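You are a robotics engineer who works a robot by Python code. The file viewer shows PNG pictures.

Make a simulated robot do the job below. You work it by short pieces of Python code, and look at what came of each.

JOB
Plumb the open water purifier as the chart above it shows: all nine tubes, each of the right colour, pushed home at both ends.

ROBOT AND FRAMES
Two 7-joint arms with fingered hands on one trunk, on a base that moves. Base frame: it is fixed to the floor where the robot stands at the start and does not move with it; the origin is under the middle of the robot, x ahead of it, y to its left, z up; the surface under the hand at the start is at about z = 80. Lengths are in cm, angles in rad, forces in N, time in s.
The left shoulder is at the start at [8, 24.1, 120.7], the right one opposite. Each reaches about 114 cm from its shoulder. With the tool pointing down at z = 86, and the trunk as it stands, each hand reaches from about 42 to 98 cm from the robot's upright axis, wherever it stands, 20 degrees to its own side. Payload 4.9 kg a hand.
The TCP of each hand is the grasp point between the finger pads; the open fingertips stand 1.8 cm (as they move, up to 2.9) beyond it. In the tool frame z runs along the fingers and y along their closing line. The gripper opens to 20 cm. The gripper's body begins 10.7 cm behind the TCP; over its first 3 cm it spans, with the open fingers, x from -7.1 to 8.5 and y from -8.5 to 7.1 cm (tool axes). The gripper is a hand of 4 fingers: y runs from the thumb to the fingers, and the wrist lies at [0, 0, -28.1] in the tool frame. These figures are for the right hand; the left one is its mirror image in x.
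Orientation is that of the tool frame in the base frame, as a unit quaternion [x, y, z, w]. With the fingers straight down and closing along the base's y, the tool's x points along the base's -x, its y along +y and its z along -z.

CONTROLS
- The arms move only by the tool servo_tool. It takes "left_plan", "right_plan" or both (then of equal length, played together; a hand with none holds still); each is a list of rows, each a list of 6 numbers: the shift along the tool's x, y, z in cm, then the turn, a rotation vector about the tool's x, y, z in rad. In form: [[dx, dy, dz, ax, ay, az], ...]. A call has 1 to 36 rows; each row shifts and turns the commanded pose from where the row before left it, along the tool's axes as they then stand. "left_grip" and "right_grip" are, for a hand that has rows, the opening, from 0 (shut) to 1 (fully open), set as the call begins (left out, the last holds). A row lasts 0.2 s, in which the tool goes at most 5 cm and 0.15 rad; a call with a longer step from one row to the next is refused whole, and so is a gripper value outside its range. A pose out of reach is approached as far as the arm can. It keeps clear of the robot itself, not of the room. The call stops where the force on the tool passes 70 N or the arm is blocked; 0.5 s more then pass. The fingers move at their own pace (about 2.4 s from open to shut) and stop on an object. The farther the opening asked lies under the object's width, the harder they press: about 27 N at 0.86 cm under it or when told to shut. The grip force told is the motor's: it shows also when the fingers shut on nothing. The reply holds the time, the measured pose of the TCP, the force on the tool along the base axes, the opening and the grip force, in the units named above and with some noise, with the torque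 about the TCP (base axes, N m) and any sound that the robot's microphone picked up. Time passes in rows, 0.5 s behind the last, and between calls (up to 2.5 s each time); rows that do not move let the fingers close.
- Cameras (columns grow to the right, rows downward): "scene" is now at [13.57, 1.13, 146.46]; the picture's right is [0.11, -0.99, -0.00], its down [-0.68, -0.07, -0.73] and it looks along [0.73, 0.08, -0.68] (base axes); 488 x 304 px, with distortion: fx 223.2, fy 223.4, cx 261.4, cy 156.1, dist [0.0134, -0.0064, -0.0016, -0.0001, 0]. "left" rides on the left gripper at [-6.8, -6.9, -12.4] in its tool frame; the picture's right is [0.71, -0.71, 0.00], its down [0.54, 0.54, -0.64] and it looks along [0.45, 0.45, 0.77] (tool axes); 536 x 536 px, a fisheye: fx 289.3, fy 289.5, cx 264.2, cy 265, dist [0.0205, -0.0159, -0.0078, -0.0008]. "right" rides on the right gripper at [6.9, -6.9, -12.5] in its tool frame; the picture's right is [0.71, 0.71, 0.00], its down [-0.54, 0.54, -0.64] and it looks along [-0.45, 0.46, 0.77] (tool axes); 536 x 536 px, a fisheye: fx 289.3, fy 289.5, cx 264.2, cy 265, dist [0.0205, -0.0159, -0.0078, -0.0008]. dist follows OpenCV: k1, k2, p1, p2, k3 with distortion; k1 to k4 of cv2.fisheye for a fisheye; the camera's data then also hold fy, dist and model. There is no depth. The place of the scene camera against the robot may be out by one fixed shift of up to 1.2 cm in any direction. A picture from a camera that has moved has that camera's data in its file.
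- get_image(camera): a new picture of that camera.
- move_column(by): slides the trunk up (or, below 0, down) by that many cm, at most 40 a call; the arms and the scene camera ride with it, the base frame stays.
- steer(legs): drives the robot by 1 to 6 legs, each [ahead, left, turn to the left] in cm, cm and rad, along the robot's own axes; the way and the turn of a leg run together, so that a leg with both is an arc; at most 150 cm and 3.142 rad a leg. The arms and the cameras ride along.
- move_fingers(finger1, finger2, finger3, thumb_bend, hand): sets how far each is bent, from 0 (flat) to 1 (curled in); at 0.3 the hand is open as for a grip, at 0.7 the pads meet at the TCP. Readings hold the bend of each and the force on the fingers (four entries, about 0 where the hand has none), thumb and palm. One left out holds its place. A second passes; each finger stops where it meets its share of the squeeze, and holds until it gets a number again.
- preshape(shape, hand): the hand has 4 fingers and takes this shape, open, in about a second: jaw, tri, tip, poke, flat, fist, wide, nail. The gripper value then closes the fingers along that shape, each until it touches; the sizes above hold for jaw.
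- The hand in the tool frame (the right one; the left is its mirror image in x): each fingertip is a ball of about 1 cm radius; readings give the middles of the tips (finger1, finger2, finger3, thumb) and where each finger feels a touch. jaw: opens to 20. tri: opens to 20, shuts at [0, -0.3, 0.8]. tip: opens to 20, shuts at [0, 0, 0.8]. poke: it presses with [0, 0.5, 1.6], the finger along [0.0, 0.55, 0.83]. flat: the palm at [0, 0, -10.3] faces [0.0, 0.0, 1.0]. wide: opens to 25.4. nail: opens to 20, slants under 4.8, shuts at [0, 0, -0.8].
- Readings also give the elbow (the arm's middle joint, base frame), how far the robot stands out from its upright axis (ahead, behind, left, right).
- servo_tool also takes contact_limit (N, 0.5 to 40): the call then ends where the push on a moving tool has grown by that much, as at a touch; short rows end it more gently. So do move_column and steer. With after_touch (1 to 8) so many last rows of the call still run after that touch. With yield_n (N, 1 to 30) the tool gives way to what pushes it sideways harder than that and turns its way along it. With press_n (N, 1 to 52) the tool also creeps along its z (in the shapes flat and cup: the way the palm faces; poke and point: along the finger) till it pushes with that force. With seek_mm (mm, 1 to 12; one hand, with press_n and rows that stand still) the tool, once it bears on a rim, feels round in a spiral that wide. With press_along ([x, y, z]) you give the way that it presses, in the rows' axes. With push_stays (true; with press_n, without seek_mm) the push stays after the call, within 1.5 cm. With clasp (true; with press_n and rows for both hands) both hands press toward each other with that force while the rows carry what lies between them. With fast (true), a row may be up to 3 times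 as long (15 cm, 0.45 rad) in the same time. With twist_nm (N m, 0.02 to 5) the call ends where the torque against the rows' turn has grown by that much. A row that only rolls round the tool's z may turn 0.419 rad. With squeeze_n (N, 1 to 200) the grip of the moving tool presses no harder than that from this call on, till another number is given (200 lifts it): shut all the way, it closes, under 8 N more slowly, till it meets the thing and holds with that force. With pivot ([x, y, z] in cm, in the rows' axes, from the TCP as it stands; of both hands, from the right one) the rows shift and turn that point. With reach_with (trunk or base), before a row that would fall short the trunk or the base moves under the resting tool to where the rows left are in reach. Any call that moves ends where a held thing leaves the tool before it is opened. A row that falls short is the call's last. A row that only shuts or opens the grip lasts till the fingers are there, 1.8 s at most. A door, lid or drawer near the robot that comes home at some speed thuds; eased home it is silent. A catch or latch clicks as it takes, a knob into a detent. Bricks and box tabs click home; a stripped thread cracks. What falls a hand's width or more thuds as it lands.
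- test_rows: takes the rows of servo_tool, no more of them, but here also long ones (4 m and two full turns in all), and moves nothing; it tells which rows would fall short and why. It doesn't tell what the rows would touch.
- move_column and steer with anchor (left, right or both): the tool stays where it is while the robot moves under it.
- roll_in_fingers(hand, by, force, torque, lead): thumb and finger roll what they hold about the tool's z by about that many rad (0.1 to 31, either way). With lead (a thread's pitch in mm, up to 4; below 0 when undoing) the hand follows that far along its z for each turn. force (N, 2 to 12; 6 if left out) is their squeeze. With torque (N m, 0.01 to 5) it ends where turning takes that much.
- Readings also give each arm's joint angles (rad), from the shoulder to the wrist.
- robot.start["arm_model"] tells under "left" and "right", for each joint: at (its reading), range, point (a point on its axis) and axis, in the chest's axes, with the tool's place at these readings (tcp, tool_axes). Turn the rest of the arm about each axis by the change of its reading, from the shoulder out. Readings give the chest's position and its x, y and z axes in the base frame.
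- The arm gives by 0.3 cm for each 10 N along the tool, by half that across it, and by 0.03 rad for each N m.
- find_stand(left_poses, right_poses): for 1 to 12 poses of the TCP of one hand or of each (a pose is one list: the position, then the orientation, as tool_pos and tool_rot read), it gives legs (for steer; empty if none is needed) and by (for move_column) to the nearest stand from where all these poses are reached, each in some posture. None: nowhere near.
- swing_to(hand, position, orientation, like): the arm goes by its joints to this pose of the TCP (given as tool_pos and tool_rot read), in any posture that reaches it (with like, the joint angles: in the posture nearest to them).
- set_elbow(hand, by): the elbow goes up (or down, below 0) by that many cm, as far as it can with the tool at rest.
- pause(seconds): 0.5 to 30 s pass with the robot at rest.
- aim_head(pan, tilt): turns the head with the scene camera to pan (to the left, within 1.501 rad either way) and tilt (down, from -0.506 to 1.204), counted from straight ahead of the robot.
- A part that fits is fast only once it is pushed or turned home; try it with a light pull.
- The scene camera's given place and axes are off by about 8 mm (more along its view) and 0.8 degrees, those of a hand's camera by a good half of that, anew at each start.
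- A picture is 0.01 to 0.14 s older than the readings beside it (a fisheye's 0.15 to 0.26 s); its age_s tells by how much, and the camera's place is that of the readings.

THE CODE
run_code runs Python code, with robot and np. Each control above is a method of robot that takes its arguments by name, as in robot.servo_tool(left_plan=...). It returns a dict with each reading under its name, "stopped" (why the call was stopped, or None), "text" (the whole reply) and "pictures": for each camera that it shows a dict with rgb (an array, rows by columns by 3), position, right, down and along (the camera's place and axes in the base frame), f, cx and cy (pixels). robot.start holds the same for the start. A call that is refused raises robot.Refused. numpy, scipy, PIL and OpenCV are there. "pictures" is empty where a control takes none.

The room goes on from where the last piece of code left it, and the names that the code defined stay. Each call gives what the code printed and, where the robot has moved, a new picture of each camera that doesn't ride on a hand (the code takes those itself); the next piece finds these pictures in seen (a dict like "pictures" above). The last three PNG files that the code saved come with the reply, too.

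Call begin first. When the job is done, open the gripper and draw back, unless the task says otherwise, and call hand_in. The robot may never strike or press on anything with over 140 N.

Request:
begin()

```text
The code runs in /workdir/runs/start0.
t: 0.0
left_tool_pos: [38.36, 64.94, 128.16]
left_tool_rot: [-0.001, 1.0, 0.0, 0.0]
left_wrist_force: [-0.1, -0.2, 0.1]
left_moment: [-0.02, -0.02, -0.02]
left_grip_width: 20.01
left_finger_force: 0.1
left_shape: jaw
left_bend: [0.3, 0.3, 0.3, 0.3]
left_finger forces: [0.0, 0.0, 0.0, 0.1, 0.0, 0.0]
left_fingertips: [[-10.94, 0.04, 0.76], [0.01, 11.03, 0.75], [10.94, 0.05, 0.85], [-0.07, -10.98, 0.74]]
left_joint angles: [-0.002, 2.002, 1.115, 1.742, -2.1, -1.901, -0.36]
left_elbow: [48.03, 27.47, 141.23]
right_tool_pos: [65.24, -20.29, 122.99]
right_tool_rot: [0.001, 1.0, 0.0, -0.001]
right_wrist_force: [0.1, 1.0, 0.1]
right_moment: [-0.01, 0.0, 0.01]
right_grip_width: 20.0
right_finger_force: 0.1
right_shape: jaw
right_bend: [0.3, 0.3, 0.3, 0.3]
right_finger forces: [0.1, 0.1, 0.1, 0.1, 0.0, 0.0]
right_fingertips: [[10.86, -0.02, 0.79], [0.05, 10.88, 0.74], [-10.96, 0.03, 0.81], [0.02, -10.96, 0.79]]
right_joint angles: [0.73, 1.799, -1.094, 1.653, 1.862, -2.011, -0.527]
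right_elbow: [42.57, -50.16, 132.93]
trunk travel left (down, up): [-22.5, 61.5]
robot x, y, heading: [0.09, -0.38, -0.001]
stands out: [77.2, 30.0, 77.0, 58.7]
chest position: [0.49, 0.0, 120.67]
chest axes: [[1.0, 0.0, -0.0046], [0.0, 1.0, -0.0003], [0.0046, 0.0003, 1.0]]
head pan, tilt: [0.11, 0.747]
at 0 s; pictures: scene
```

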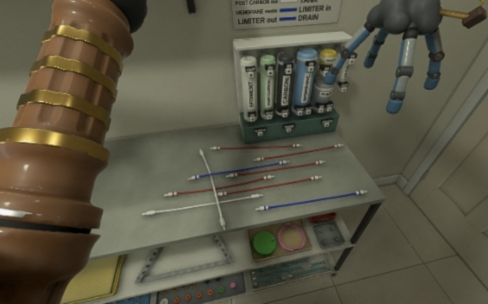

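```python
import cv2, json
from PIL import Image
print(robot.start.keys())
print(robot.start['arm_model'])
def show(p,name,scale=2,crop=None):
    im=p['rgb'] if isinstance(p,dict) else p
    if crop is not None:
        x0,y0,x1,y1=crop; im=im[y0:y1,x0:x1]
    im=cv2.resize(im,None,fx=scale,fy=scale,interpolation=cv2.INTER_CUBIC)
    Image.fromarray(im).save(name+'.png')
r=robot.get_image(camera='scene')
print(r.keys()); 
p=r['pictures']['scene']; print({k:v for k,v in p.items() if k!='rgb'})
show(p,'s',3)
r=robot.get_image(camera='right'); p=r['pictures']['right']; print({k:v for k,v in p.items() if k!='rgb'}); show(p,'r',2)
r=robot.get_image(camera='left'); p=r['pictures']['left']; show(p,'l',2)
```

```text
dict_keys(['stopped', 'text', 't', 'left_tool_pos', 'left_tool_rot', 'left_wrist_force', 'left_moment', 'left_grip_width', 'left_finger_force', 'left_shape', 'left_bend', 'left_finger forces', 'left_fingertips', 'left_joint angles', 'left_elbow', 'right_tool_pos', 'right_tool_rot', 'right_wrist_force', 'right_moment', 'right_grip_width', 'right_finger_force', 'right_shape', 'right_bend', 'right_finger forces', 'right_fingertips', 'right_joint angles', 'right_elbow', 'trunk travel left (down, up)', 'robot x, y, heading', 'stands out', 'chest position', 'chest axes', 'head pan, tilt', 'pictures', 'arm_model'])
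{'left': {'at': [-0.00227, 2.00189, 1.11474, 1.74271, -2.09946, -1.90066, -0.36041], 'range': [[-1.8675, 1.8675], [-1.15192, 2.16421], [-2.56563, 2.56563], [0.03491, 2.56563], [-2.86234, 2.86234], [-2.00713, 2.00713], [-3.00197, 3.00197]], 'point': [[7.39, 24.06, 11.09], [7.44, 24.06, 0.06], [19.6, 24.03, 5.72], [47.22, 27.68, 20.59], [46.34, 40.01, 26.84], [36.9, 64.85, 35.86], [36.96, 64.86, 28.86]], 'axis': [[-0.0046, -0.0003, 1.0], [-0.0022, -1.0, -0.0003], [-0.9065, 0.0021, -0.4222], [-0.38, -0.4399, 0.8137], [0.3363, -0.8852, -0.3215], [0.9357, 0.3526, 0.0078], [-0.0082, -0.0003, 1.0]], 'slides': [False, False, False, False, False, False, False], 'tcp': [37.13, 64.86, 7.79], 'tool_axes': [[-1.0, 0.0, -0.0082], [0.0, 1.0, 0.0003], [0.0082, 0.0003, -1.0]]}, 'right': {'at': [0.72972, 1.79961, -1.0945, 1.6523, 1.86174, -2.01062, -0.52779], 'range': [[-1.8675, 1.8675], [-1.15192, 2.16421], [-2.56563, 2.56563], [0.03491, 2.56563], [-2.86234, 2.86234], [-2.00713, 2.00713], [-3.00197, 3.00197]], 'point': [[7.39, -24.13, 11.07], [7.44, -24.13, 0.04], [17.16, -32.84, 3.13], [41.98, -50.14, 12.19], [51.11, -42.24, 18.95], [63.81, -20.29, 30.99], [63.86, -20.29, 23.99]], 'axis': [[0.0046, 0.0003, -1.0], [-0.6667, -0.7453, -0.0033], [0.7248, -0.6494, 0.23], [-0.4599, -0.2075, 0.8634], [0.4522, 0.782, 0.4289], [0.864, -0.5034, 0.007], [0.0078, -0.0005, -1.0]], 'slides': [False, False, False, False, False, False, False], 'tcp': [64.03, -20.3, 2.92], 'tool_axes': [[-1.0, -0.0002, -0.0078], [-0.0002, 1.0, -0.0005], [0.0078, -0.0005, -1.0]]}}
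dict_keys(['stopped', 'text', 'taken', 'pictures'])
{'position': array([ 13.57,   1.13, 146.46]), 'right': array([ 1.095e-01, -9.940e-01, -2.000e-04]), 'down': array([-0.6784, -0.0745, -0.7309]), 'along': array([ 0.7265,  0.0802, -0.6825]), 'f': 223.2, 'cx': 261.4, 'cy': 156.1, 'fy': 223.4, 'dist': array([ 0.0134, -0.0064, -0.0016, -0.0001,  0.    ]), 'model': 'radial', 'age_s': 0.029}
{'position': array([ 58.22, -27.13, 135.4 ]), 'right': array([-7.069e-01,  7.073e-01, -3.000e-04]), 'down': array([0.5422, 0.5422, 0.6418]), 'along': array([ 0.454 ,  0.4535, -0.7669]), 'f': 289.3, 'cx': 264.2, 'cy': 265.0, 'fy': 289.5, 'dist': array([ 0.0205, -0.0159, -0.0078, -0.0008]), 'model': 'fisheye', 'age_s': 0.217}
at 0 s; pictures: s.png, r.png, l.png
```

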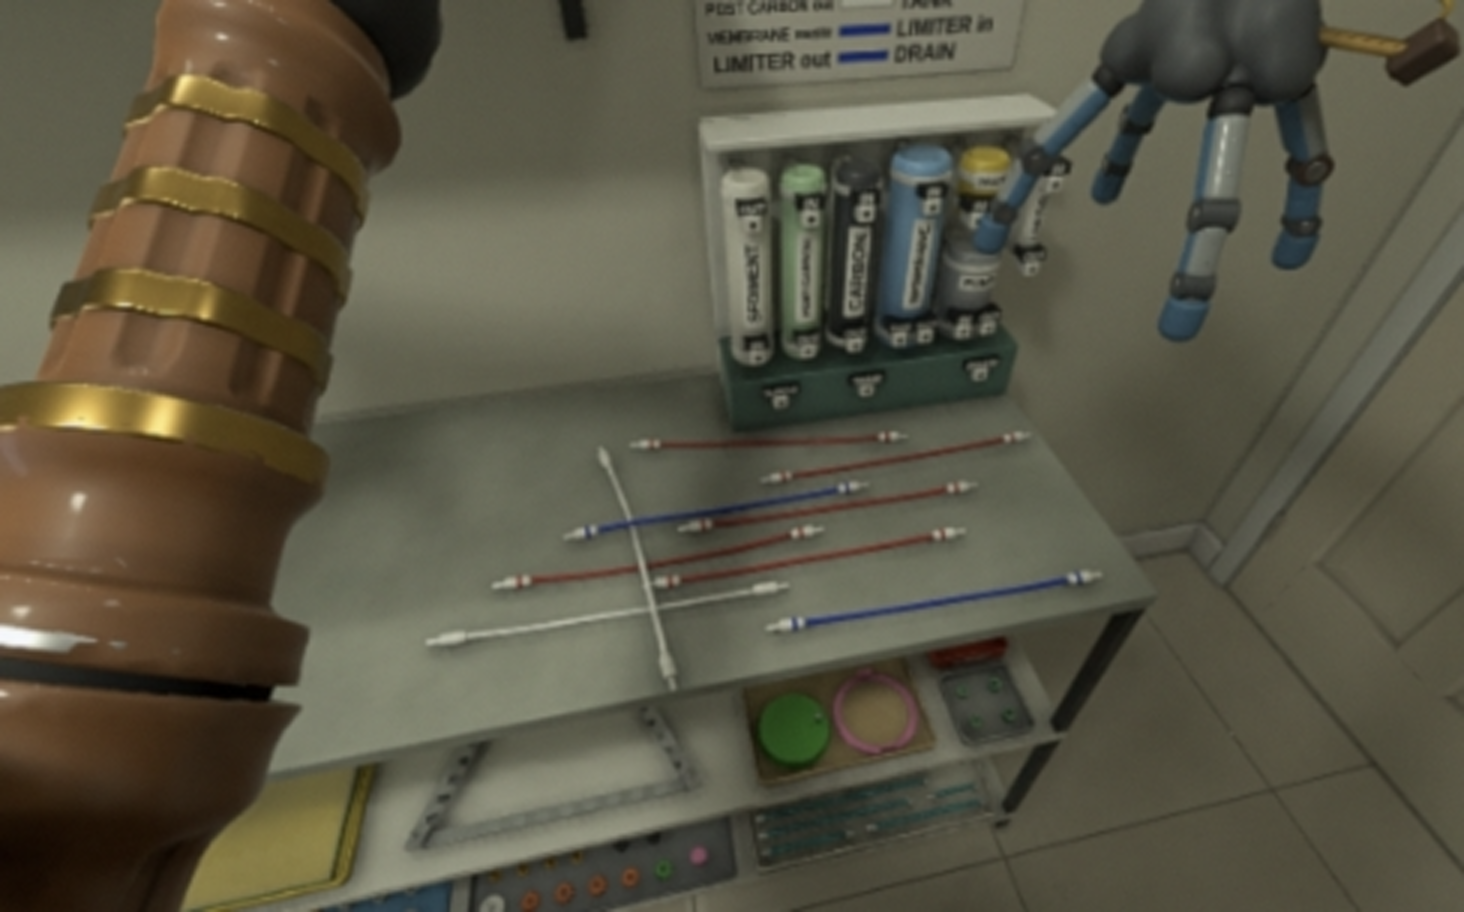

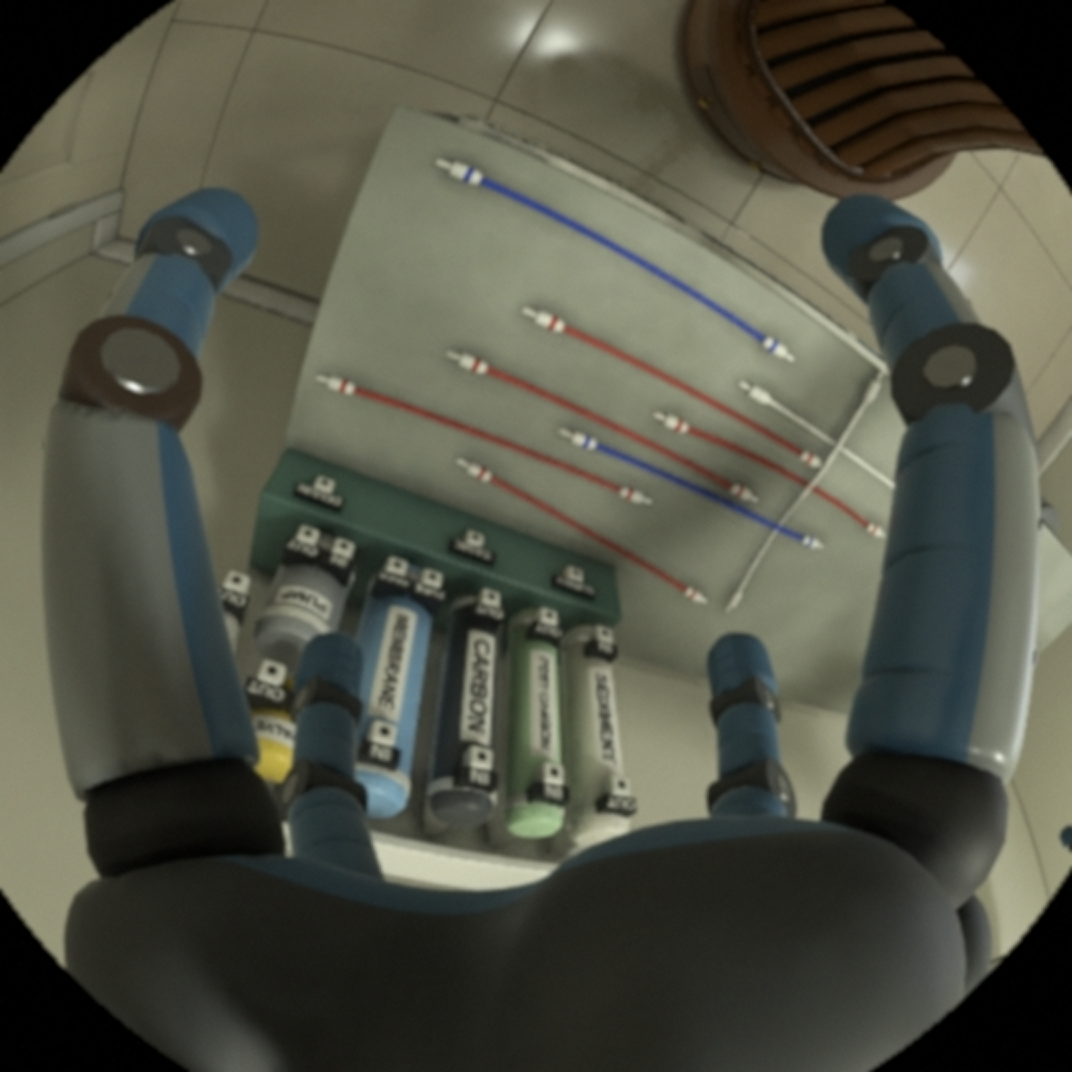

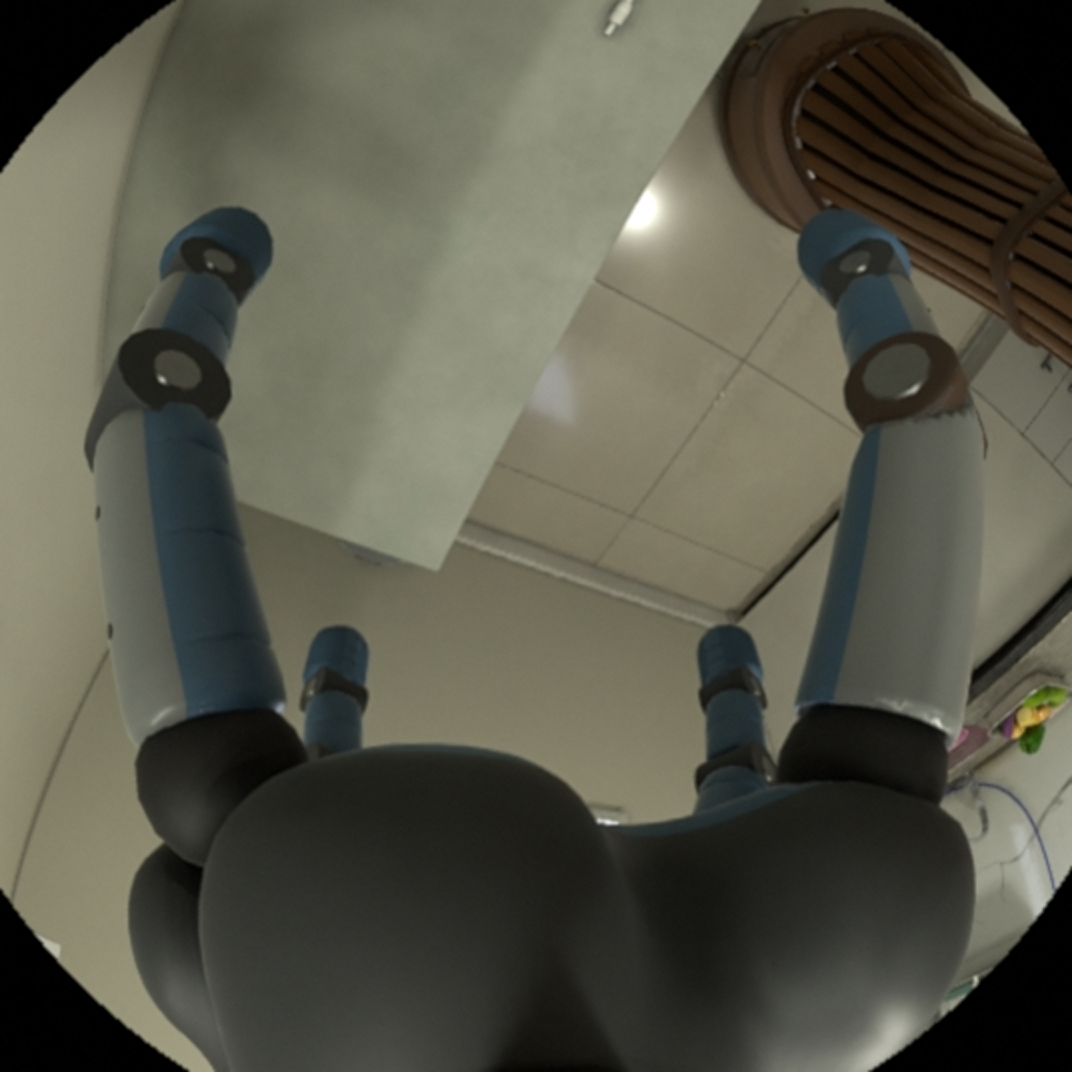

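```python
S0=robot.get_image(camera='scene')['pictures']['scene']
R0=robot.get_image(camera='right')['pictures']['right']
r=robot.aim_head(pan=-0.1,tilt=0.2)
print(r['text'])
p=robot.get_image(camera='scene')['pictures']['scene']; S1=p
show(p,'s',3)
show(p,'c',6,(170,80,350,220))
```

```text
t: 1.4
left_tool_pos: [38.39, 64.97, 128.19]
left_tool_rot: [-0.001, 1.0, 0.0, 0.0]
left_wrist_force: [1.0, 0.2, 0.6]
left_moment: [-0.04, -0.02, -0.01]
left_grip_width: 20.01
left_finger_force: 0.0
left_shape: jaw
left_bend: [0.3, 0.3, 0.3, 0.3]
left_finger forces: [0.1, 0.1, 0.0, 0.1, 0.0, 0.1]
left_fingertips: [[-10.94, 0.04, 0.76], [0.01, 11.03, 0.75], [10.94, 0.05, 0.85], [-0.07, -10.98, 0.74]]
left_joint angles: [-0.002, 2.002, 1.115, 1.74, -2.1, -1.902, -0.36]
left_elbow: [48.15, 27.9, 140.92]
right_tool_pos: [65.28, -20.27, 123.02]
right_tool_rot: [0.001, 1.0, 0.0, -0.001]
right_wrist_force: [-0.1, -0.5, 0.8]
right_moment: [-0.02, 0.02, -0.02]
right_grip_width: 20.0
right_finger_force: 0.0
right_shape: jaw
right_bend: [0.3, 0.3, 0.3, 0.3]
right_finger forces: [0.0, 0.0, 0.0, 0.1, 0.0, 0.0]
right_fingertips: [[10.86, -0.02, 0.79], [0.05, 10.88, 0.74], [-10.96, 0.03, 0.81], [0.02, -10.96, 0.79]]
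right_joint angles: [0.728, 1.799, -1.094, 1.649, 1.862, -2.012, -0.529]
right_elbow: [42.81, -49.75, 132.62]
trunk travel left (down, up): [-22.5, 61.5]
robot x, y, heading: [0.09, -0.38, -0.001]
stands out: [77.2, 30.0, 77.0, 58.6]
chest position: [0.49, 0.0, 120.67]
chest axes: [[1.0, 0.0, -0.0047], [0.0, 1.0, -0.0003], [0.0047, 0.0003, 1.0]]
head pan, tilt: [-0.099, 0.201]
at 1 s; pictures: scene, s.png, c.png
```

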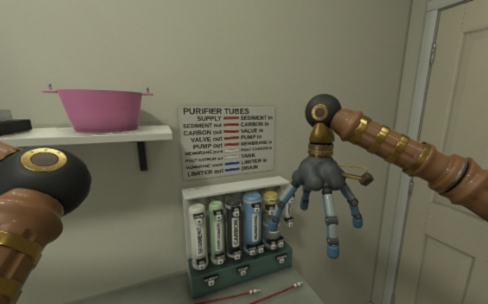

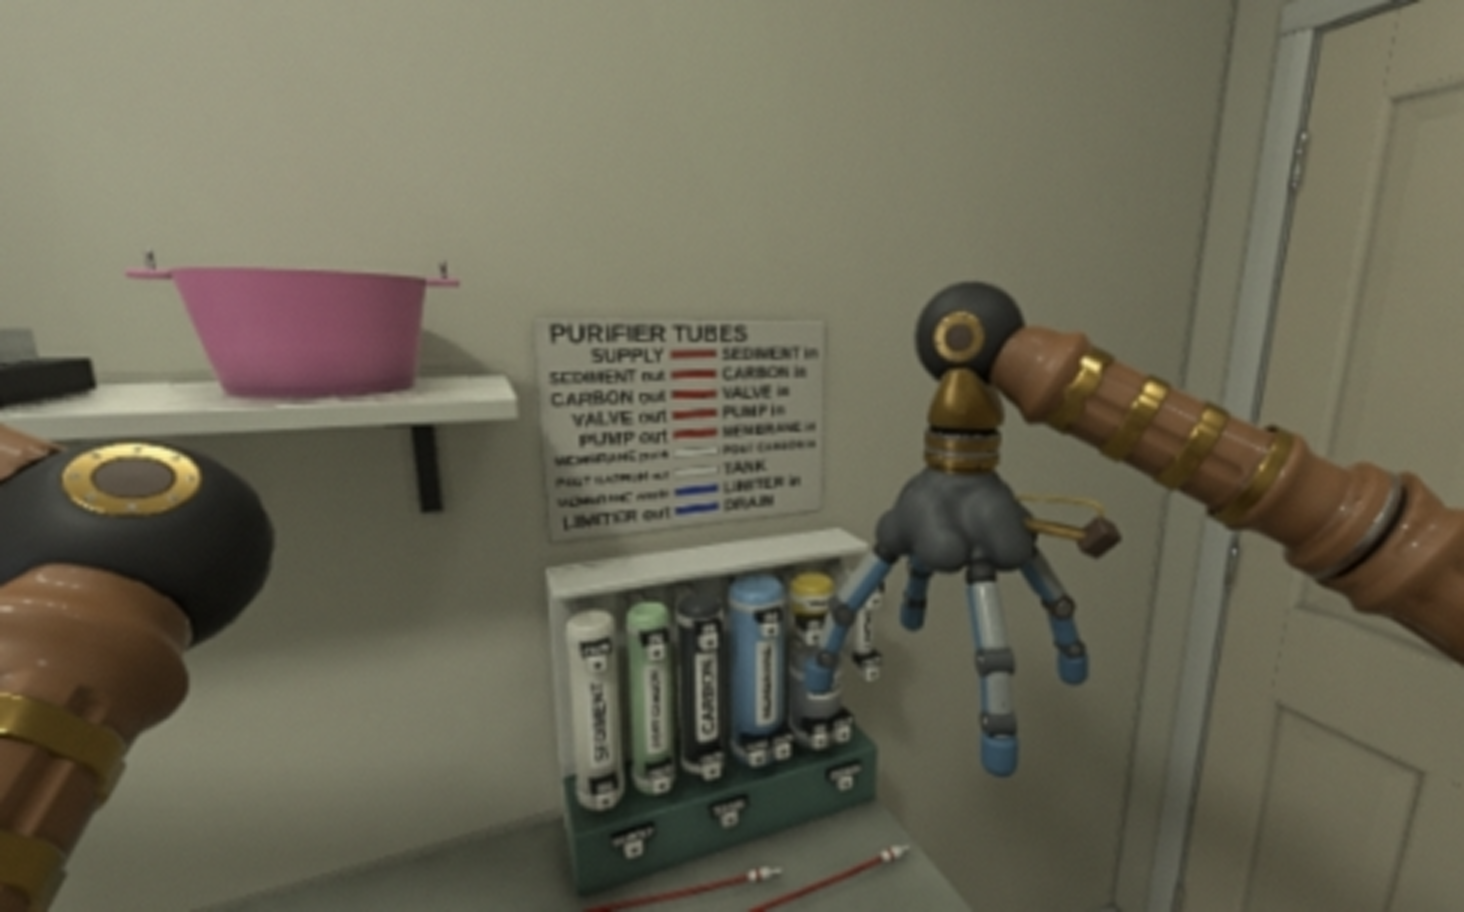

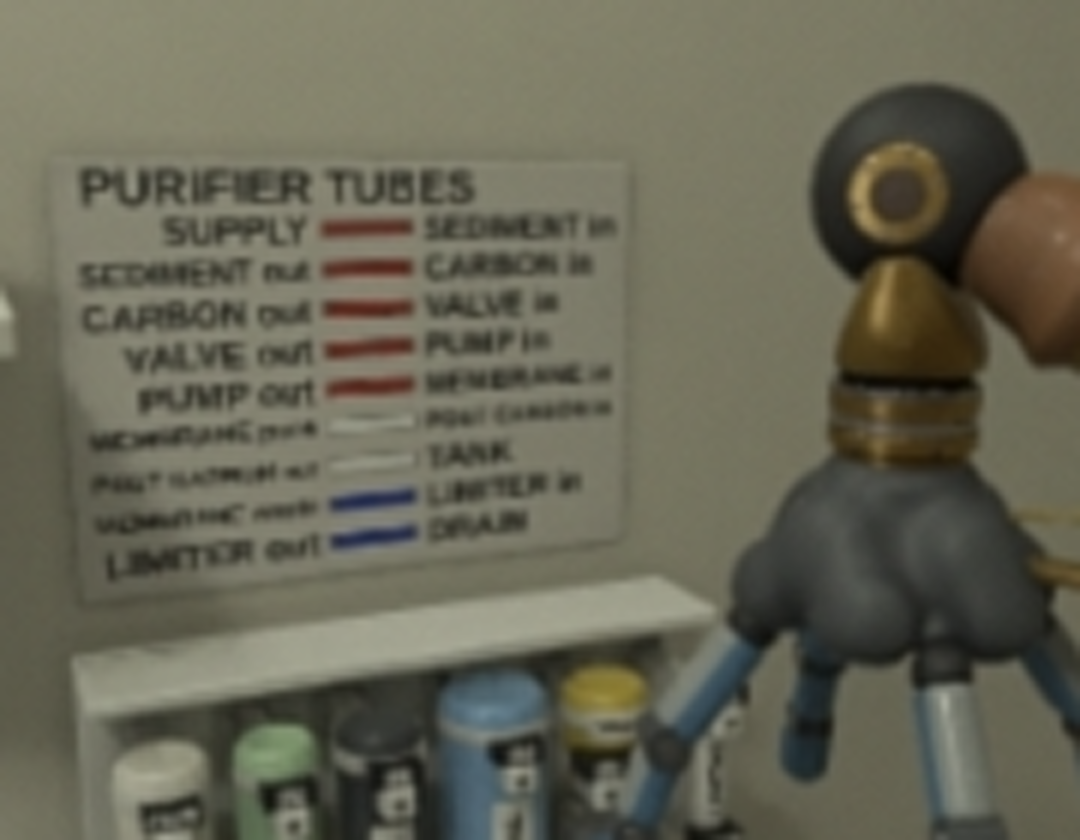

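```python
from scipy.spatial.transform import Rotation as Rot
np.set_printoptions(precision=2,suppress=True,linewidth=160)
def camR(p): return np.array([p['right'],p['down'],p['along']]).T
def ray(p,u,v):
    K=np.array([[p['f'],0,p['cx']],[0,p['fy'],p['cy']],[0,0,1.]])
    if p['model']=='fisheye':
        x=(u-p['cx'])/p['f']; y=(v-p['cy'])/p['fy']; rd=np.hypot(x,y); th=rd; k=p['dist']
        for i in range(20):
            th=rd/(1+k[0]*th**2+k[1]*th**4+k[2]*th**6+k[3]*th**8)
        d=np.array([x/max(rd,1e-9)*np.sin(th),y/max(rd,1e-9)*np.sin(th),np.cos(th)])
    else:
        q=cv2.undistortPoints(np.array([[[u,v]]],float),K,np.array(p['dist']))[0,0]
        d=np.array([q[0],q[1],1.]); d/=np.linalg.norm(d)
    return np.array(p['position'],float), camR(p)@d
def proj(p,X):
    X=np.atleast_2d(np.array(X,float)); c=(X-np.array(p['position']))@camR(p); k=p['dist']
    if p['model']=='fisheye':
        r=np.hypot(c[:,0],c[:,1]); th=np.arctan2(r,c[:,2]); rd=th*(1+k[0]*th**2+k[1]*th**4+k[2]*th**6+k[3]*th**8)
        out=np.stack([p['cx']+p['f']*rd*c[:,0]/np.maximum(r,1e-9),p['cy']+p['fy']*rd*c[:,1]/np.maximum(r,1e-9)],1)
    else:
        x=c[:,0]/c[:,2]; y=c[:,1]/c[:,2]; r2=x*x+y*y; m=1+k[0]*r2+k[1]*r2*r2+k[4]*r2**3
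        out=np.stack([p['cx']+p['f']*(x*m+2*k[2]*x*y+k[3]*(r2+2*x*x)),p['cy']+p['fy']*(y*m+k[2]*(r2+2*y*y)+2*k[3]*x*y)],1)
    return out
def onz(p,u,v,z):
    o,d=ray(p,u,v); return o+d*(z-o[2])/d[2]
def tri(obs):
    A=np.zeros((3,3)); b=np.zeros(3); rs=[ray(*o) for o in obs]
    for o,d in rs:
        M=np.eye(3)-np.outer(d,d); A+=M; b+=M@o
    X=np.linalg.solve(A,b)
    return X,[float(np.linalg.norm(np.cross(X-o,d))) for o,d in rs]
def s3(u,v,s=3): return ((u+.5)/s-.5,(v+.5)/s-.5)
pts={'corner':((1156,595),(400,108)),'blueR':((1100,575),(438,163)),'blueL':((768,629),(793,357)),'whiteFar':((601,449),(728,607)),
'supply':((781,400),(574,574)),'tank':((867,386),(475,540)),'drain':((980,373),(324,484)),'sedIn':((757,355),(605,636)),'sedOut':((753,222),(622,788)),'limB':((1031,266),(237,581)),'memIn':((934,204),(384,733)),'baseL':((735,428),(612,566)),'baseR':((1006,392),(288,450))}
for k,(a,b) in pts.items():
    print(k,*tri([(S0,*s3(*a)),(R0,*s3(*b,2))]))
for a in [(1156,595),(270,778),(320,418),(715,370),(1006,392)]:
    print(a,onz(S0,*s3(*a),80))
```

```text
corner [ 64.35 -36.11  83.32] [0.08173311154778741, 0.08171897378189985]
blueR [ 65.88 -30.12  84.11] [0.19729529164323903, 0.19729190689987477]
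blueL [54.21  7.01 83.56] [0.7546649551128386, 0.7546651959793453]
whiteFar [79.88 33.7  84.03] [1.1558083229951548, 1.1557271116286207]
supply [87.45  9.38 89.07] [0.9928973193529174, 0.9928141216007385]
tank [90.88 -2.45 89.99] [0.9587662756386326, 0.9586870878504288]
drain [ 95.8  -18.48  90.24] [0.758776323397131, 0.7587159718817237]
sedIn [86.42 12.48 96.94] [0.9222028214599922, 0.9221028790692232]
sedOut [ 86.46  12.6  114.48] [0.875442615390387, 0.8752940947212842]
limB [ 96.46 -21.75 106.22] [0.9071222773217174, 0.9070217279176387]
memIn [ 92.89  -7.84 114.75] [0.9600961122996341, 0.9599392040361078]
baseL [86.43 15.84 84.04] [1.214987453912393, 1.2148999352644347]
baseR [ 98.32 -23.34  85.68] [0.49921295339888455, 0.4991683570420841]
(1156, 595) [ 67.06 -38.    80.  ]
(270, 778) [35.18 53.78 80.  ]
(320, 418) [87.94 82.99 80.  ]
(715, 370) [107.93  23.73  80.  ]
(1006, 392) [106.89 -25.34  80.  ]
at 1 s; pictures: none, as the robot has not moved
```

```python
r=robot.aim_head(pan=-0.9,tilt=0.7); p=robot.get_image(camera='scene')['pictures']['scene']; A=p; show(p,'a',2)
r=robot.aim_head(pan=-1.45,tilt=0.9); p=robot.get_image(camera='scene')['pictures']['scene']; B=p; show(p,'b',2)
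r=robot.aim_head(pan=0.9,tilt=0.3); p=robot.get_image(camera='scene')['pictures']['scene']; C=p; show(p,'c',2)
```

```text
at 7 s; pictures: scene, a.png, b.png, c.png
```

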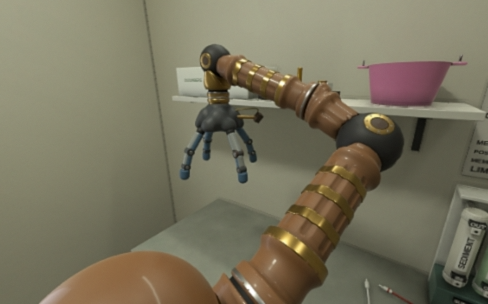

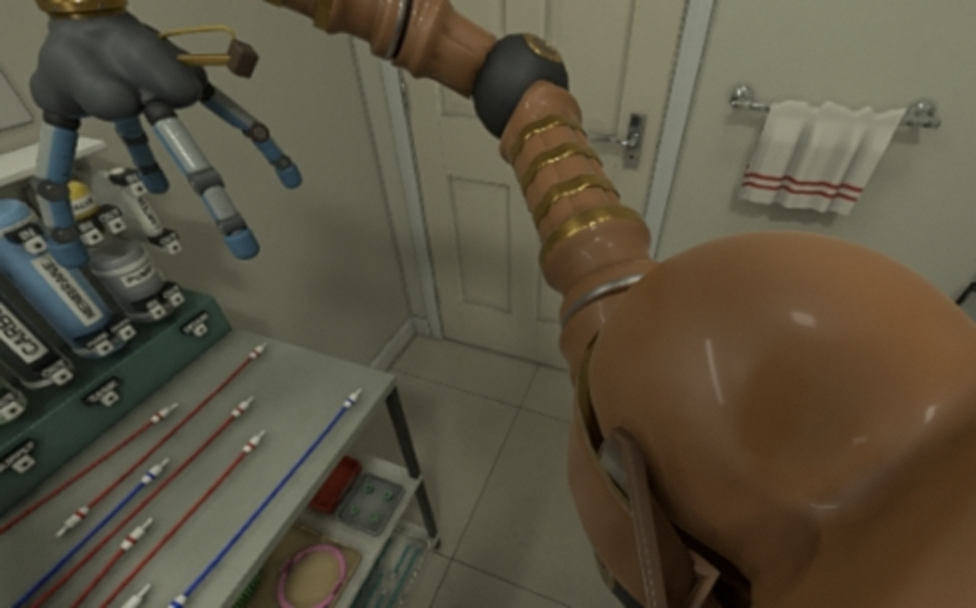

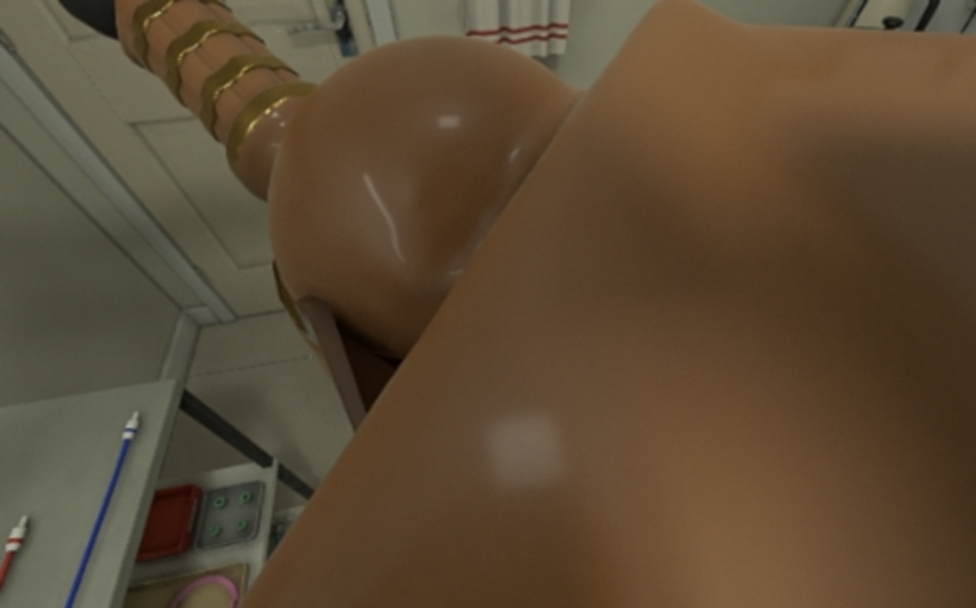

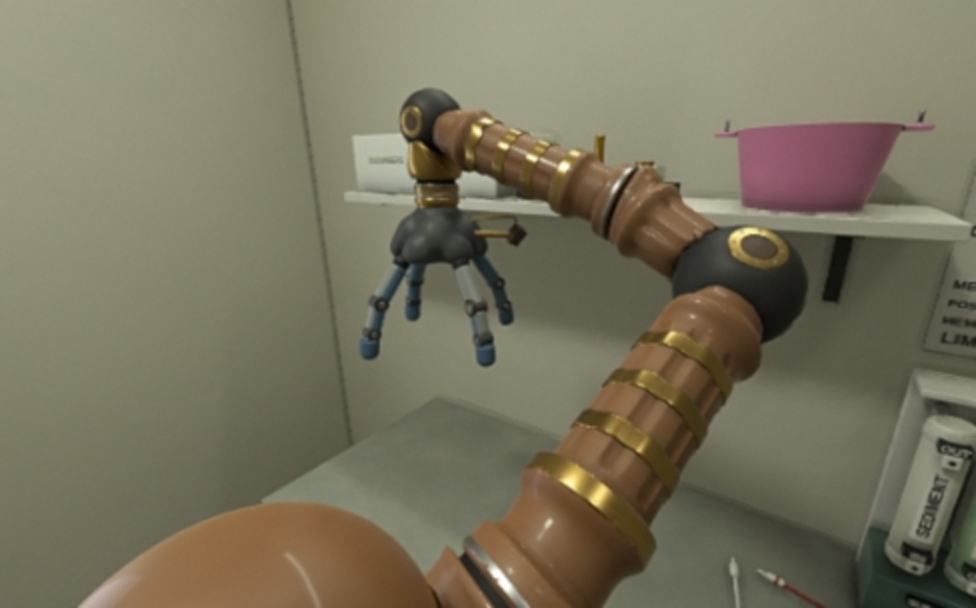

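```python
YAW=0.32
Rw=Rot.from_euler('z',YAW).as_matrix()   # work->base
def W(X): return np.array(X)@Rw          # base->work
def Bs(X): return np.array(X)@Rw.T       # work->base
for a in [(415,333),(440,338),(560,368)]: print('floor',W(onz(A,*s3(*a,2),0)))
print('shelf',W(tri([(S1,*s3(516,398)),(C,*s3(968,222,2))])[0]))
for a in [(1156,595),(270,778),(320,418),(715,370),(1006,392)]:
    print(a,W(onz(S0,*s3(*a),80)))
for k,(a,b) in pts.items():
    print(k,W(tri([(S0,*s3(*a)),(R0,*s3(*b,2))])[0]))
print(W(robot.start['left_tool_pos']),W(robot.start['right_tool_pos']))
print(robot.servo_tool.__doc__)
print([x for x in dir(robot) if not x.startswith('_')])
```

```text
floor [ 109.74 -141.76    0.  ]
floor [  96.78 -142.81    0.  ]
floor [  37.55 -144.02    0.  ]
shelf [ 83.53  -8.51 145.84]
(1156, 595) [ 51.71 -57.16  80.  ]
(270, 778) [50.31 39.99 80.  ]
(320, 418) [109.59  51.12  80.  ]
(715, 370) [109.92 -11.42  80.  ]
(1006, 392) [ 93.5  -57.68  80.  ]
corner [ 49.73 -54.52  83.32]
blueR [ 53.06 -49.32  84.11]
blueL [ 53.67 -10.4   83.56]
whiteFar [86.43  6.86 84.03]
supply [ 85.96 -18.6   89.07]
tank [ 85.49 -30.91  89.99]
drain [ 85.13 -47.68  90.24]
sedIn [ 85.96 -15.34  96.94]
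sedOut [ 86.03 -15.24 114.48]
limB [ 84.72 -50.99 106.22]
memIn [ 85.71 -36.66 114.75]
baseL [ 87.03 -12.15  84.04]
baseR [ 85.99 -53.08  85.68]
[ 56.84  49.58 128.16] [ 55.55 -39.78 122.99]
None
['Refused', 'start']
at 7 s; pictures: none, as the robot has not moved
```

```python
r=robot.steer(legs=[[0,0,YAW],[-2,-26,0]])
r=robot.aim_head(pan=-0.05,tilt=0.7)
print(r['text'])
ST=r
def snap(cam):
    return robot.get_image(camera=cam)['pictures'][cam]
p=snap('scene'); S2=p; show(p,'s',3)
R2=snap('right'); show(R2,'r',2)
```

```text
t: 11.8
left_tool_pos: [21.83, 48.76, 128.08]
left_tool_rot: [-0.161, 0.987, -0.001, -0.001]
left_wrist_force: [-0.1, 0.0, -0.4]
left_moment: [0.01, 0.02, -0.02]
left_grip_width: 20.02
left_finger_force: 0.0
left_shape: jaw
left_bend: [0.3, 0.3, 0.3, 0.3]
left_finger forces: [0.0, 0.1, 0.1, 0.0, 0.0, 0.0]
left_fingertips: [[-10.94, 0.04, 0.76], [0.01, 11.03, 0.75], [10.94, 0.05, 0.85], [-0.07, -10.98, 0.74]]
left_joint angles: [-0.002, 2.002, 1.114, 1.742, -2.1, -1.901, -0.361]
left_elbow: [42.44, 16.61, 140.71]
right_tool_pos: [74.55, -23.35, 123.14]
right_tool_rot: [-0.162, 0.987, -0.001, -0.001]
right_wrist_force: [-0.1, 0.0, 0.2]
right_moment: [0.0, -0.03, 0.01]
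right_grip_width: 20.0
right_finger_force: 0.1
right_shape: jaw
right_bend: [0.3, 0.3, 0.3, 0.3]
right_finger forces: [0.0, 0.0, 0.0, 0.1, 0.0, 0.0]
right_fingertips: [[10.86, -0.02, 0.79], [0.05, 10.88, 0.74], [-10.96, 0.03, 0.81], [0.02, -10.96, 0.79]]
right_joint angles: [0.73, 1.799, -1.094, 1.653, 1.862, -2.012, -0.527]
right_elbow: [62.92, -58.49, 132.58]
trunk travel left (down, up): [-22.5, 61.5]
robot x, y, heading: [6.66, -25.17, 0.329]
stands out: [77.2, 30.0, 77.0, 58.7]
chest position: [6.8, -24.69, 120.68]
chest axes: [[0.9476, 0.3195, -0.0047], [-0.3196, 0.9476, -0.0003], [0.0043, 0.0018, 1.0]]
head pan, tilt: [-0.051, 0.7]
at 12 s; pictures: scene, s.png, r.png
```

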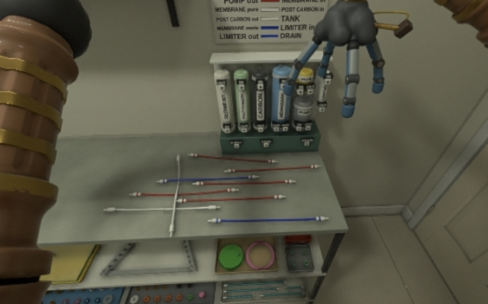

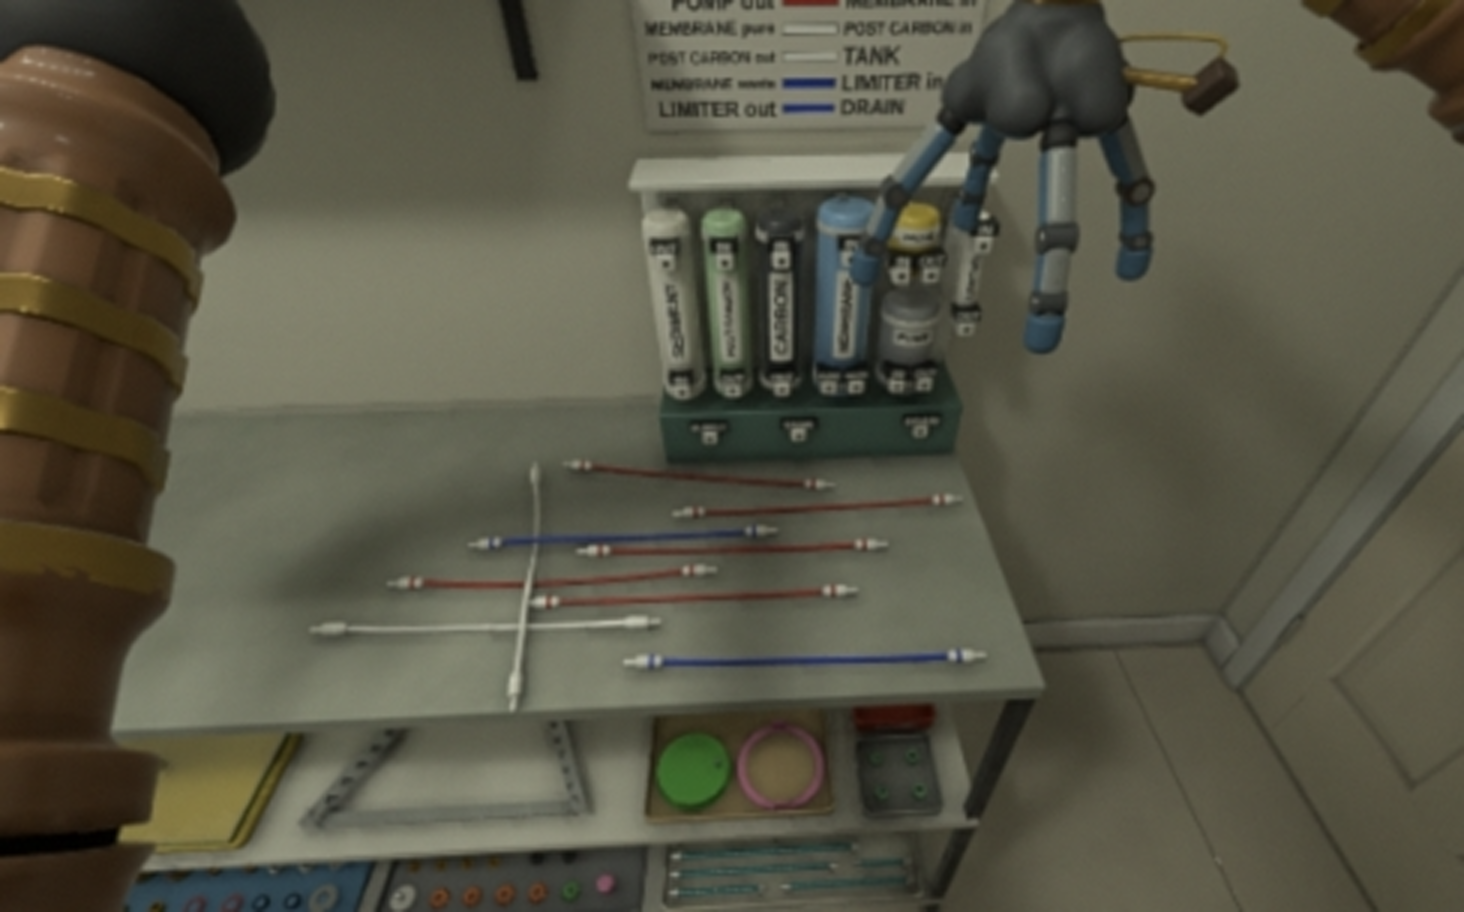

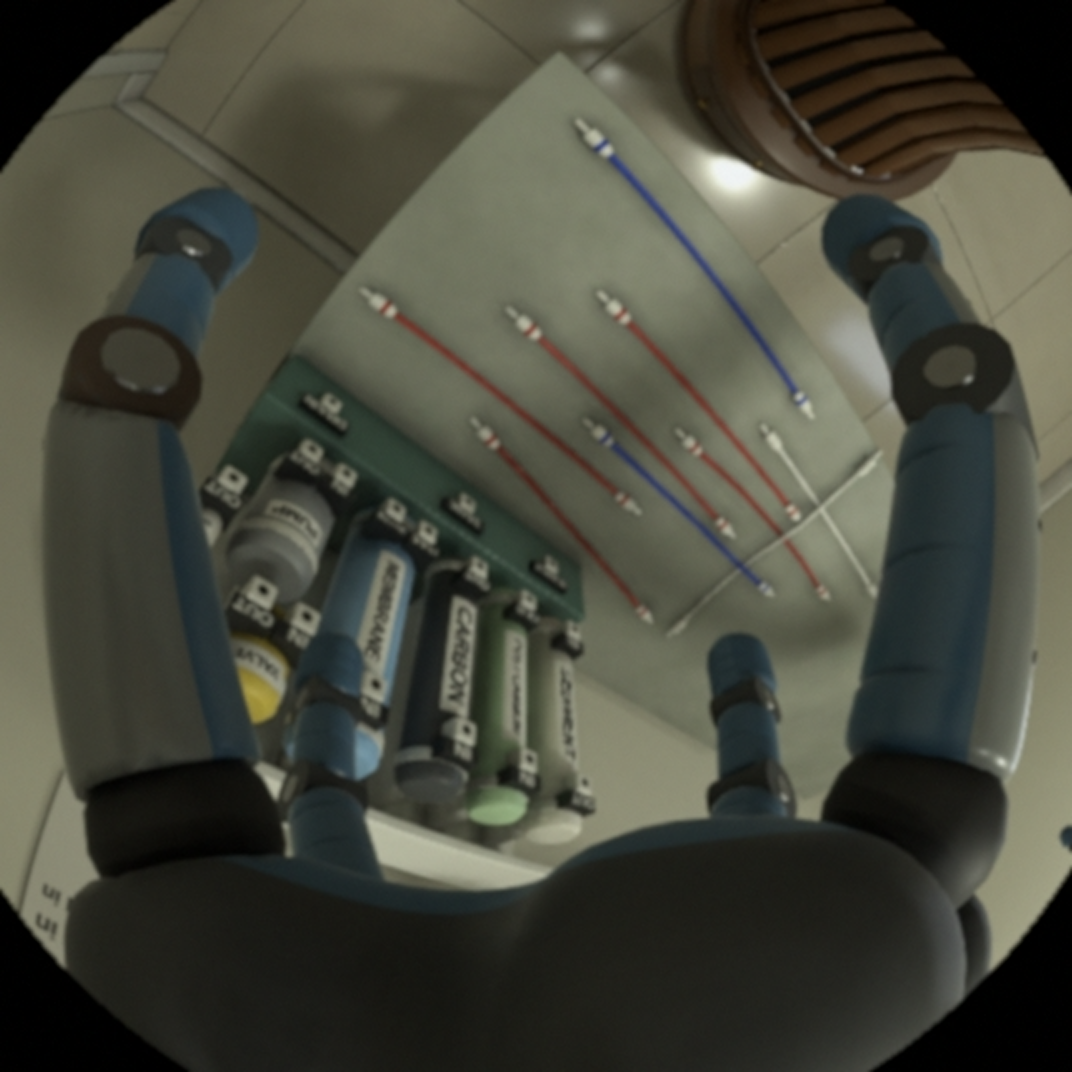

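```python
def upd(r):
    global ST
    ST=r; return r
def pose(h,r=None):
    r=r or ST
    return W(r[h+'_tool_pos']), Rw.T@Rot.from_quat(r[h+'_tool_rot']).as_matrix()
def rows_to(p0,R0,p1,R1,v=4.0,w=0.13,n=None):
    rv=Rot.from_matrix(R0.T@R1).as_rotvec(); d=np.array(p1,float)-p0
    if n is None: n=max(1,int(np.ceil(max(np.linalg.norm(d)/v,np.linalg.norm(rv)/w))))
    rows=[]; R=R0.copy()
    for i in range(n):
        rows.append([float(x) for x in list(R.T@d/n)+list(rv/n)]); R=R@Rot.from_rotvec(rv/n).as_matrix()
    return rows
def brief(r,hs=('left','right')):
    s=''
    for h in hs:
        p,R=pose(h,r)
        s+=f"{h}: p={p} z={R[:,2]} y={R[:,1]} F={W(r[h+'_wrist_force'])} w={r[h+'_grip_width']} ff={r[h+'_finger forces']}\n"
    extra=[l for l in r['text'].split('\n') if not any(l.startswith(k) for k in ('left_','right_','t:','trunk travel','robot x','stands out','chest','head pan'))]
    print(s+f"t={r['t']} stopped={r['stopped']}",extra if extra else '')
def go(h,p=None,R=None,v=4.0,w=0.13,grip=None,quiet=False,**kw):
    p0,R0=pose(h)
    if p is None: p=p0
    if R is None: R=R0
    rows=rows_to(p0,R0,p,R,v,w)
    for i in range(0,len(rows),36):
        a={h+'_plan':rows[i:i+36]}
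        if grip is not None: a[h+'_grip']=grip
        r=upd(robot.servo_tool(**a,**kw))
        if r['stopped']: break
    if not quiet or r['stopped']: brief(r,(h,))
    return r
def grip(h,g,n=1,**kw):
    return upd(robot.servo_tool(**{h+'_plan':[[0]*6]*n,h+'_grip':g},**kw))
def wc(p):
    q=dict(p)
    for k in ('position','right','down','along'): q[k]=W(p[k])
    return q
def snap(cam):
    return wc(robot.get_image(camera=cam)['pictures'][cam])
def ZY(z,y):
    z=np.array(z,float); z/=np.linalg.norm(z); y=np.array(y,float); y=y-z*(y@z); y/=np.linalg.norm(y)
    return np.array([np.cross(y,z),y,z]).T
DOWN=ZY([0,0,-1],[0,1,0])
S0,R0_,S1,S2,R2=wc(S0),wc(R0),wc(S1),wc(S2),wc(R2)
r=go('right',[58,-45,118],DOWN)
print(r.keys()); print(r['pictures'].keys())
for sh in ['tri','tip','nail']:
    r=upd(robot.preshape(shape=sh,hand='right')); print(sh,r['right_fingertips'],r['right_bend'],r['right_grip_width'])
    for g in [0.3,0.15,0.06,0]:
        r=grip('right',g,3); print(g,r['right_fingertips'],r['right_bend'],r['right_grip_width'],r['t'])
        if g==0.06: show(snap('right'),sh,1.5)
```

```text
right: p=[ 57.78 -44.8  118.17] z=[ 0.  0. -1.] y=[0. 1. 0.] F=[-0.1   0.66  0.7 ] w=20.0 ff=[0.0, 0.0, 0.0, 0.0, 0.1, 0.1]
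t=13.2 stopped=None ["right joints allow a turn about the tool's z of: [1.396, -2.618]"]
dict_keys(['stopped', 'text', 't', 'left_tool_pos', 'left_tool_rot', 'left_wrist_force', 'left_moment', 'left_grip_width', 'left_finger_force', 'left_shape', 'left_bend', 'left_finger forces', 'left_fingertips', 'left_joint angles', 'left_elbow', 'right_tool_pos', 'right_tool_rot', 'right_wrist_force', 'right_moment', 'right_grip_width', 'right_finger_force', 'right_shape', 'right_bend', 'right_finger forces', 'right_fingertips', 'right_joint angles', 'right_elbow', "right joints allow a turn about the tool's z of", 'trunk travel left (down, up)', 'robot x, y, heading', 'stands out', 'chest position', 'chest axes', 'head pan, tilt', 'pictures'])
dict_keys([])
tri [[10.86, -0.02, 0.79], [0.05, 10.88, 0.74], [-10.96, 0.03, 0.81], [0.02, -10.96, 0.79]] [0.3, 0.3, 0.3, 0.3] 20.0
0.3 [[3.99, 0.0, 0.76], [0.04, 4.0, 0.73], [-4.04, -0.05, 0.79], [-0.03, -4.08, 0.82]] [0.58, 0.58, 0.58, 0.58] 5.99 18.1
0.15 [[2.36, 0.09, 0.79], [-0.05, 2.39, 0.7], [-2.39, -0.01, 0.81], [0.0, -2.32, 0.81]] [0.64, 0.64, 0.64, 0.64] 3.01 19.9
0.06 [[1.51, 0.04, 0.82], [0.04, 1.49, 0.8], [-1.57, -0.02, 0.84], [0.0, -1.47, 0.78]] [0.68, 0.68, 0.68, 0.68] 1.12 21.4
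0 [[0.86, 0.06, 0.85], [-0.03, 0.99, 0.75], [-0.89, 0.13, 0.83], [-0.03, -0.96, 0.82]] [0.7, 0.7, 0.7, 0.7] 0.0 22.9
tip [[13.81, 0.0, -0.66], [0.0, 10.24, 1.14], [-13.84, 0.02, -0.64], [-0.03, -10.31, 1.12]] [0.1, 0.33, 0.0, 0.32] 19.09
0.3 [[14.29, 0.02, -1.1], [-0.04, 3.96, 0.83], [-14.43, -0.01, -1.03], [0.03, -3.98, 0.87]] [0.0, 0.58, 0.0, 0.58] 6.03 27.4
0.15 [[14.29, 0.02, -1.1], [-0.01, 2.33, 0.74], [-14.32, 0.03, -1.12], [-0.03, -2.47, 0.83]] [0.0, 0.64, 0.0, 0.64] 2.9 29.1
0.06 [[14.01, -0.04, -0.81], [0.0, 1.13, 0.48], [-13.87, -0.05, -0.75], [-0.06, -1.2, 0.61]] [0.0, 0.71, 0.06, 0.67] 1.32 30.6
0 [[13.35, -0.01, -0.3], [-0.03, 0.7, 0.72], [-13.38, 0.02, -0.26], [-0.05, -0.64, 0.84]] [0.14, 0.71, 0.13, 0.7] 0.01 31.9
nail [[14.53, 0.01, -1.15], [0.0, 10.65, 1.02], [-14.51, 0.01, -1.18], [0.0, -10.61, 0.99]] [0.0, 0.31, 0.0, 0.32] 18.89
0.3 [[14.6, -0.06, -1.3], [-0.03, 3.92, -0.08], [-14.58, -0.05, -1.33], [0.0, -3.92, 0.03]] [0.0, 0.6, 0.0, 0.53] 5.78 36.7
0.15 [[14.6, -0.06, -1.3], [-0.1, 2.4, -0.8], [-13.99, 0.0, -0.77], [-0.08, -2.53, -0.75]] [0.0, 0.7, 0.0, 0.59] 3.06 38.4
0.06 [[14.6, -0.06, -1.3], [0.05, 1.51, -0.77], [-14.57, -0.06, -1.29], [0.02, -1.59, -0.73]] [0.0, 0.73, 0.0, 0.62] 1.12 40.2
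0 [[13.34, 0.04, -0.3], [0.0, 0.72, -0.96], [-13.4, 0.05, -0.45], [0.02, -0.61, -0.9]] [0.14, 0.76, 0.13, 0.88] 0.0 41.5
at 42 s; pictures: scene, tri.png, tip.png, nail.png
```

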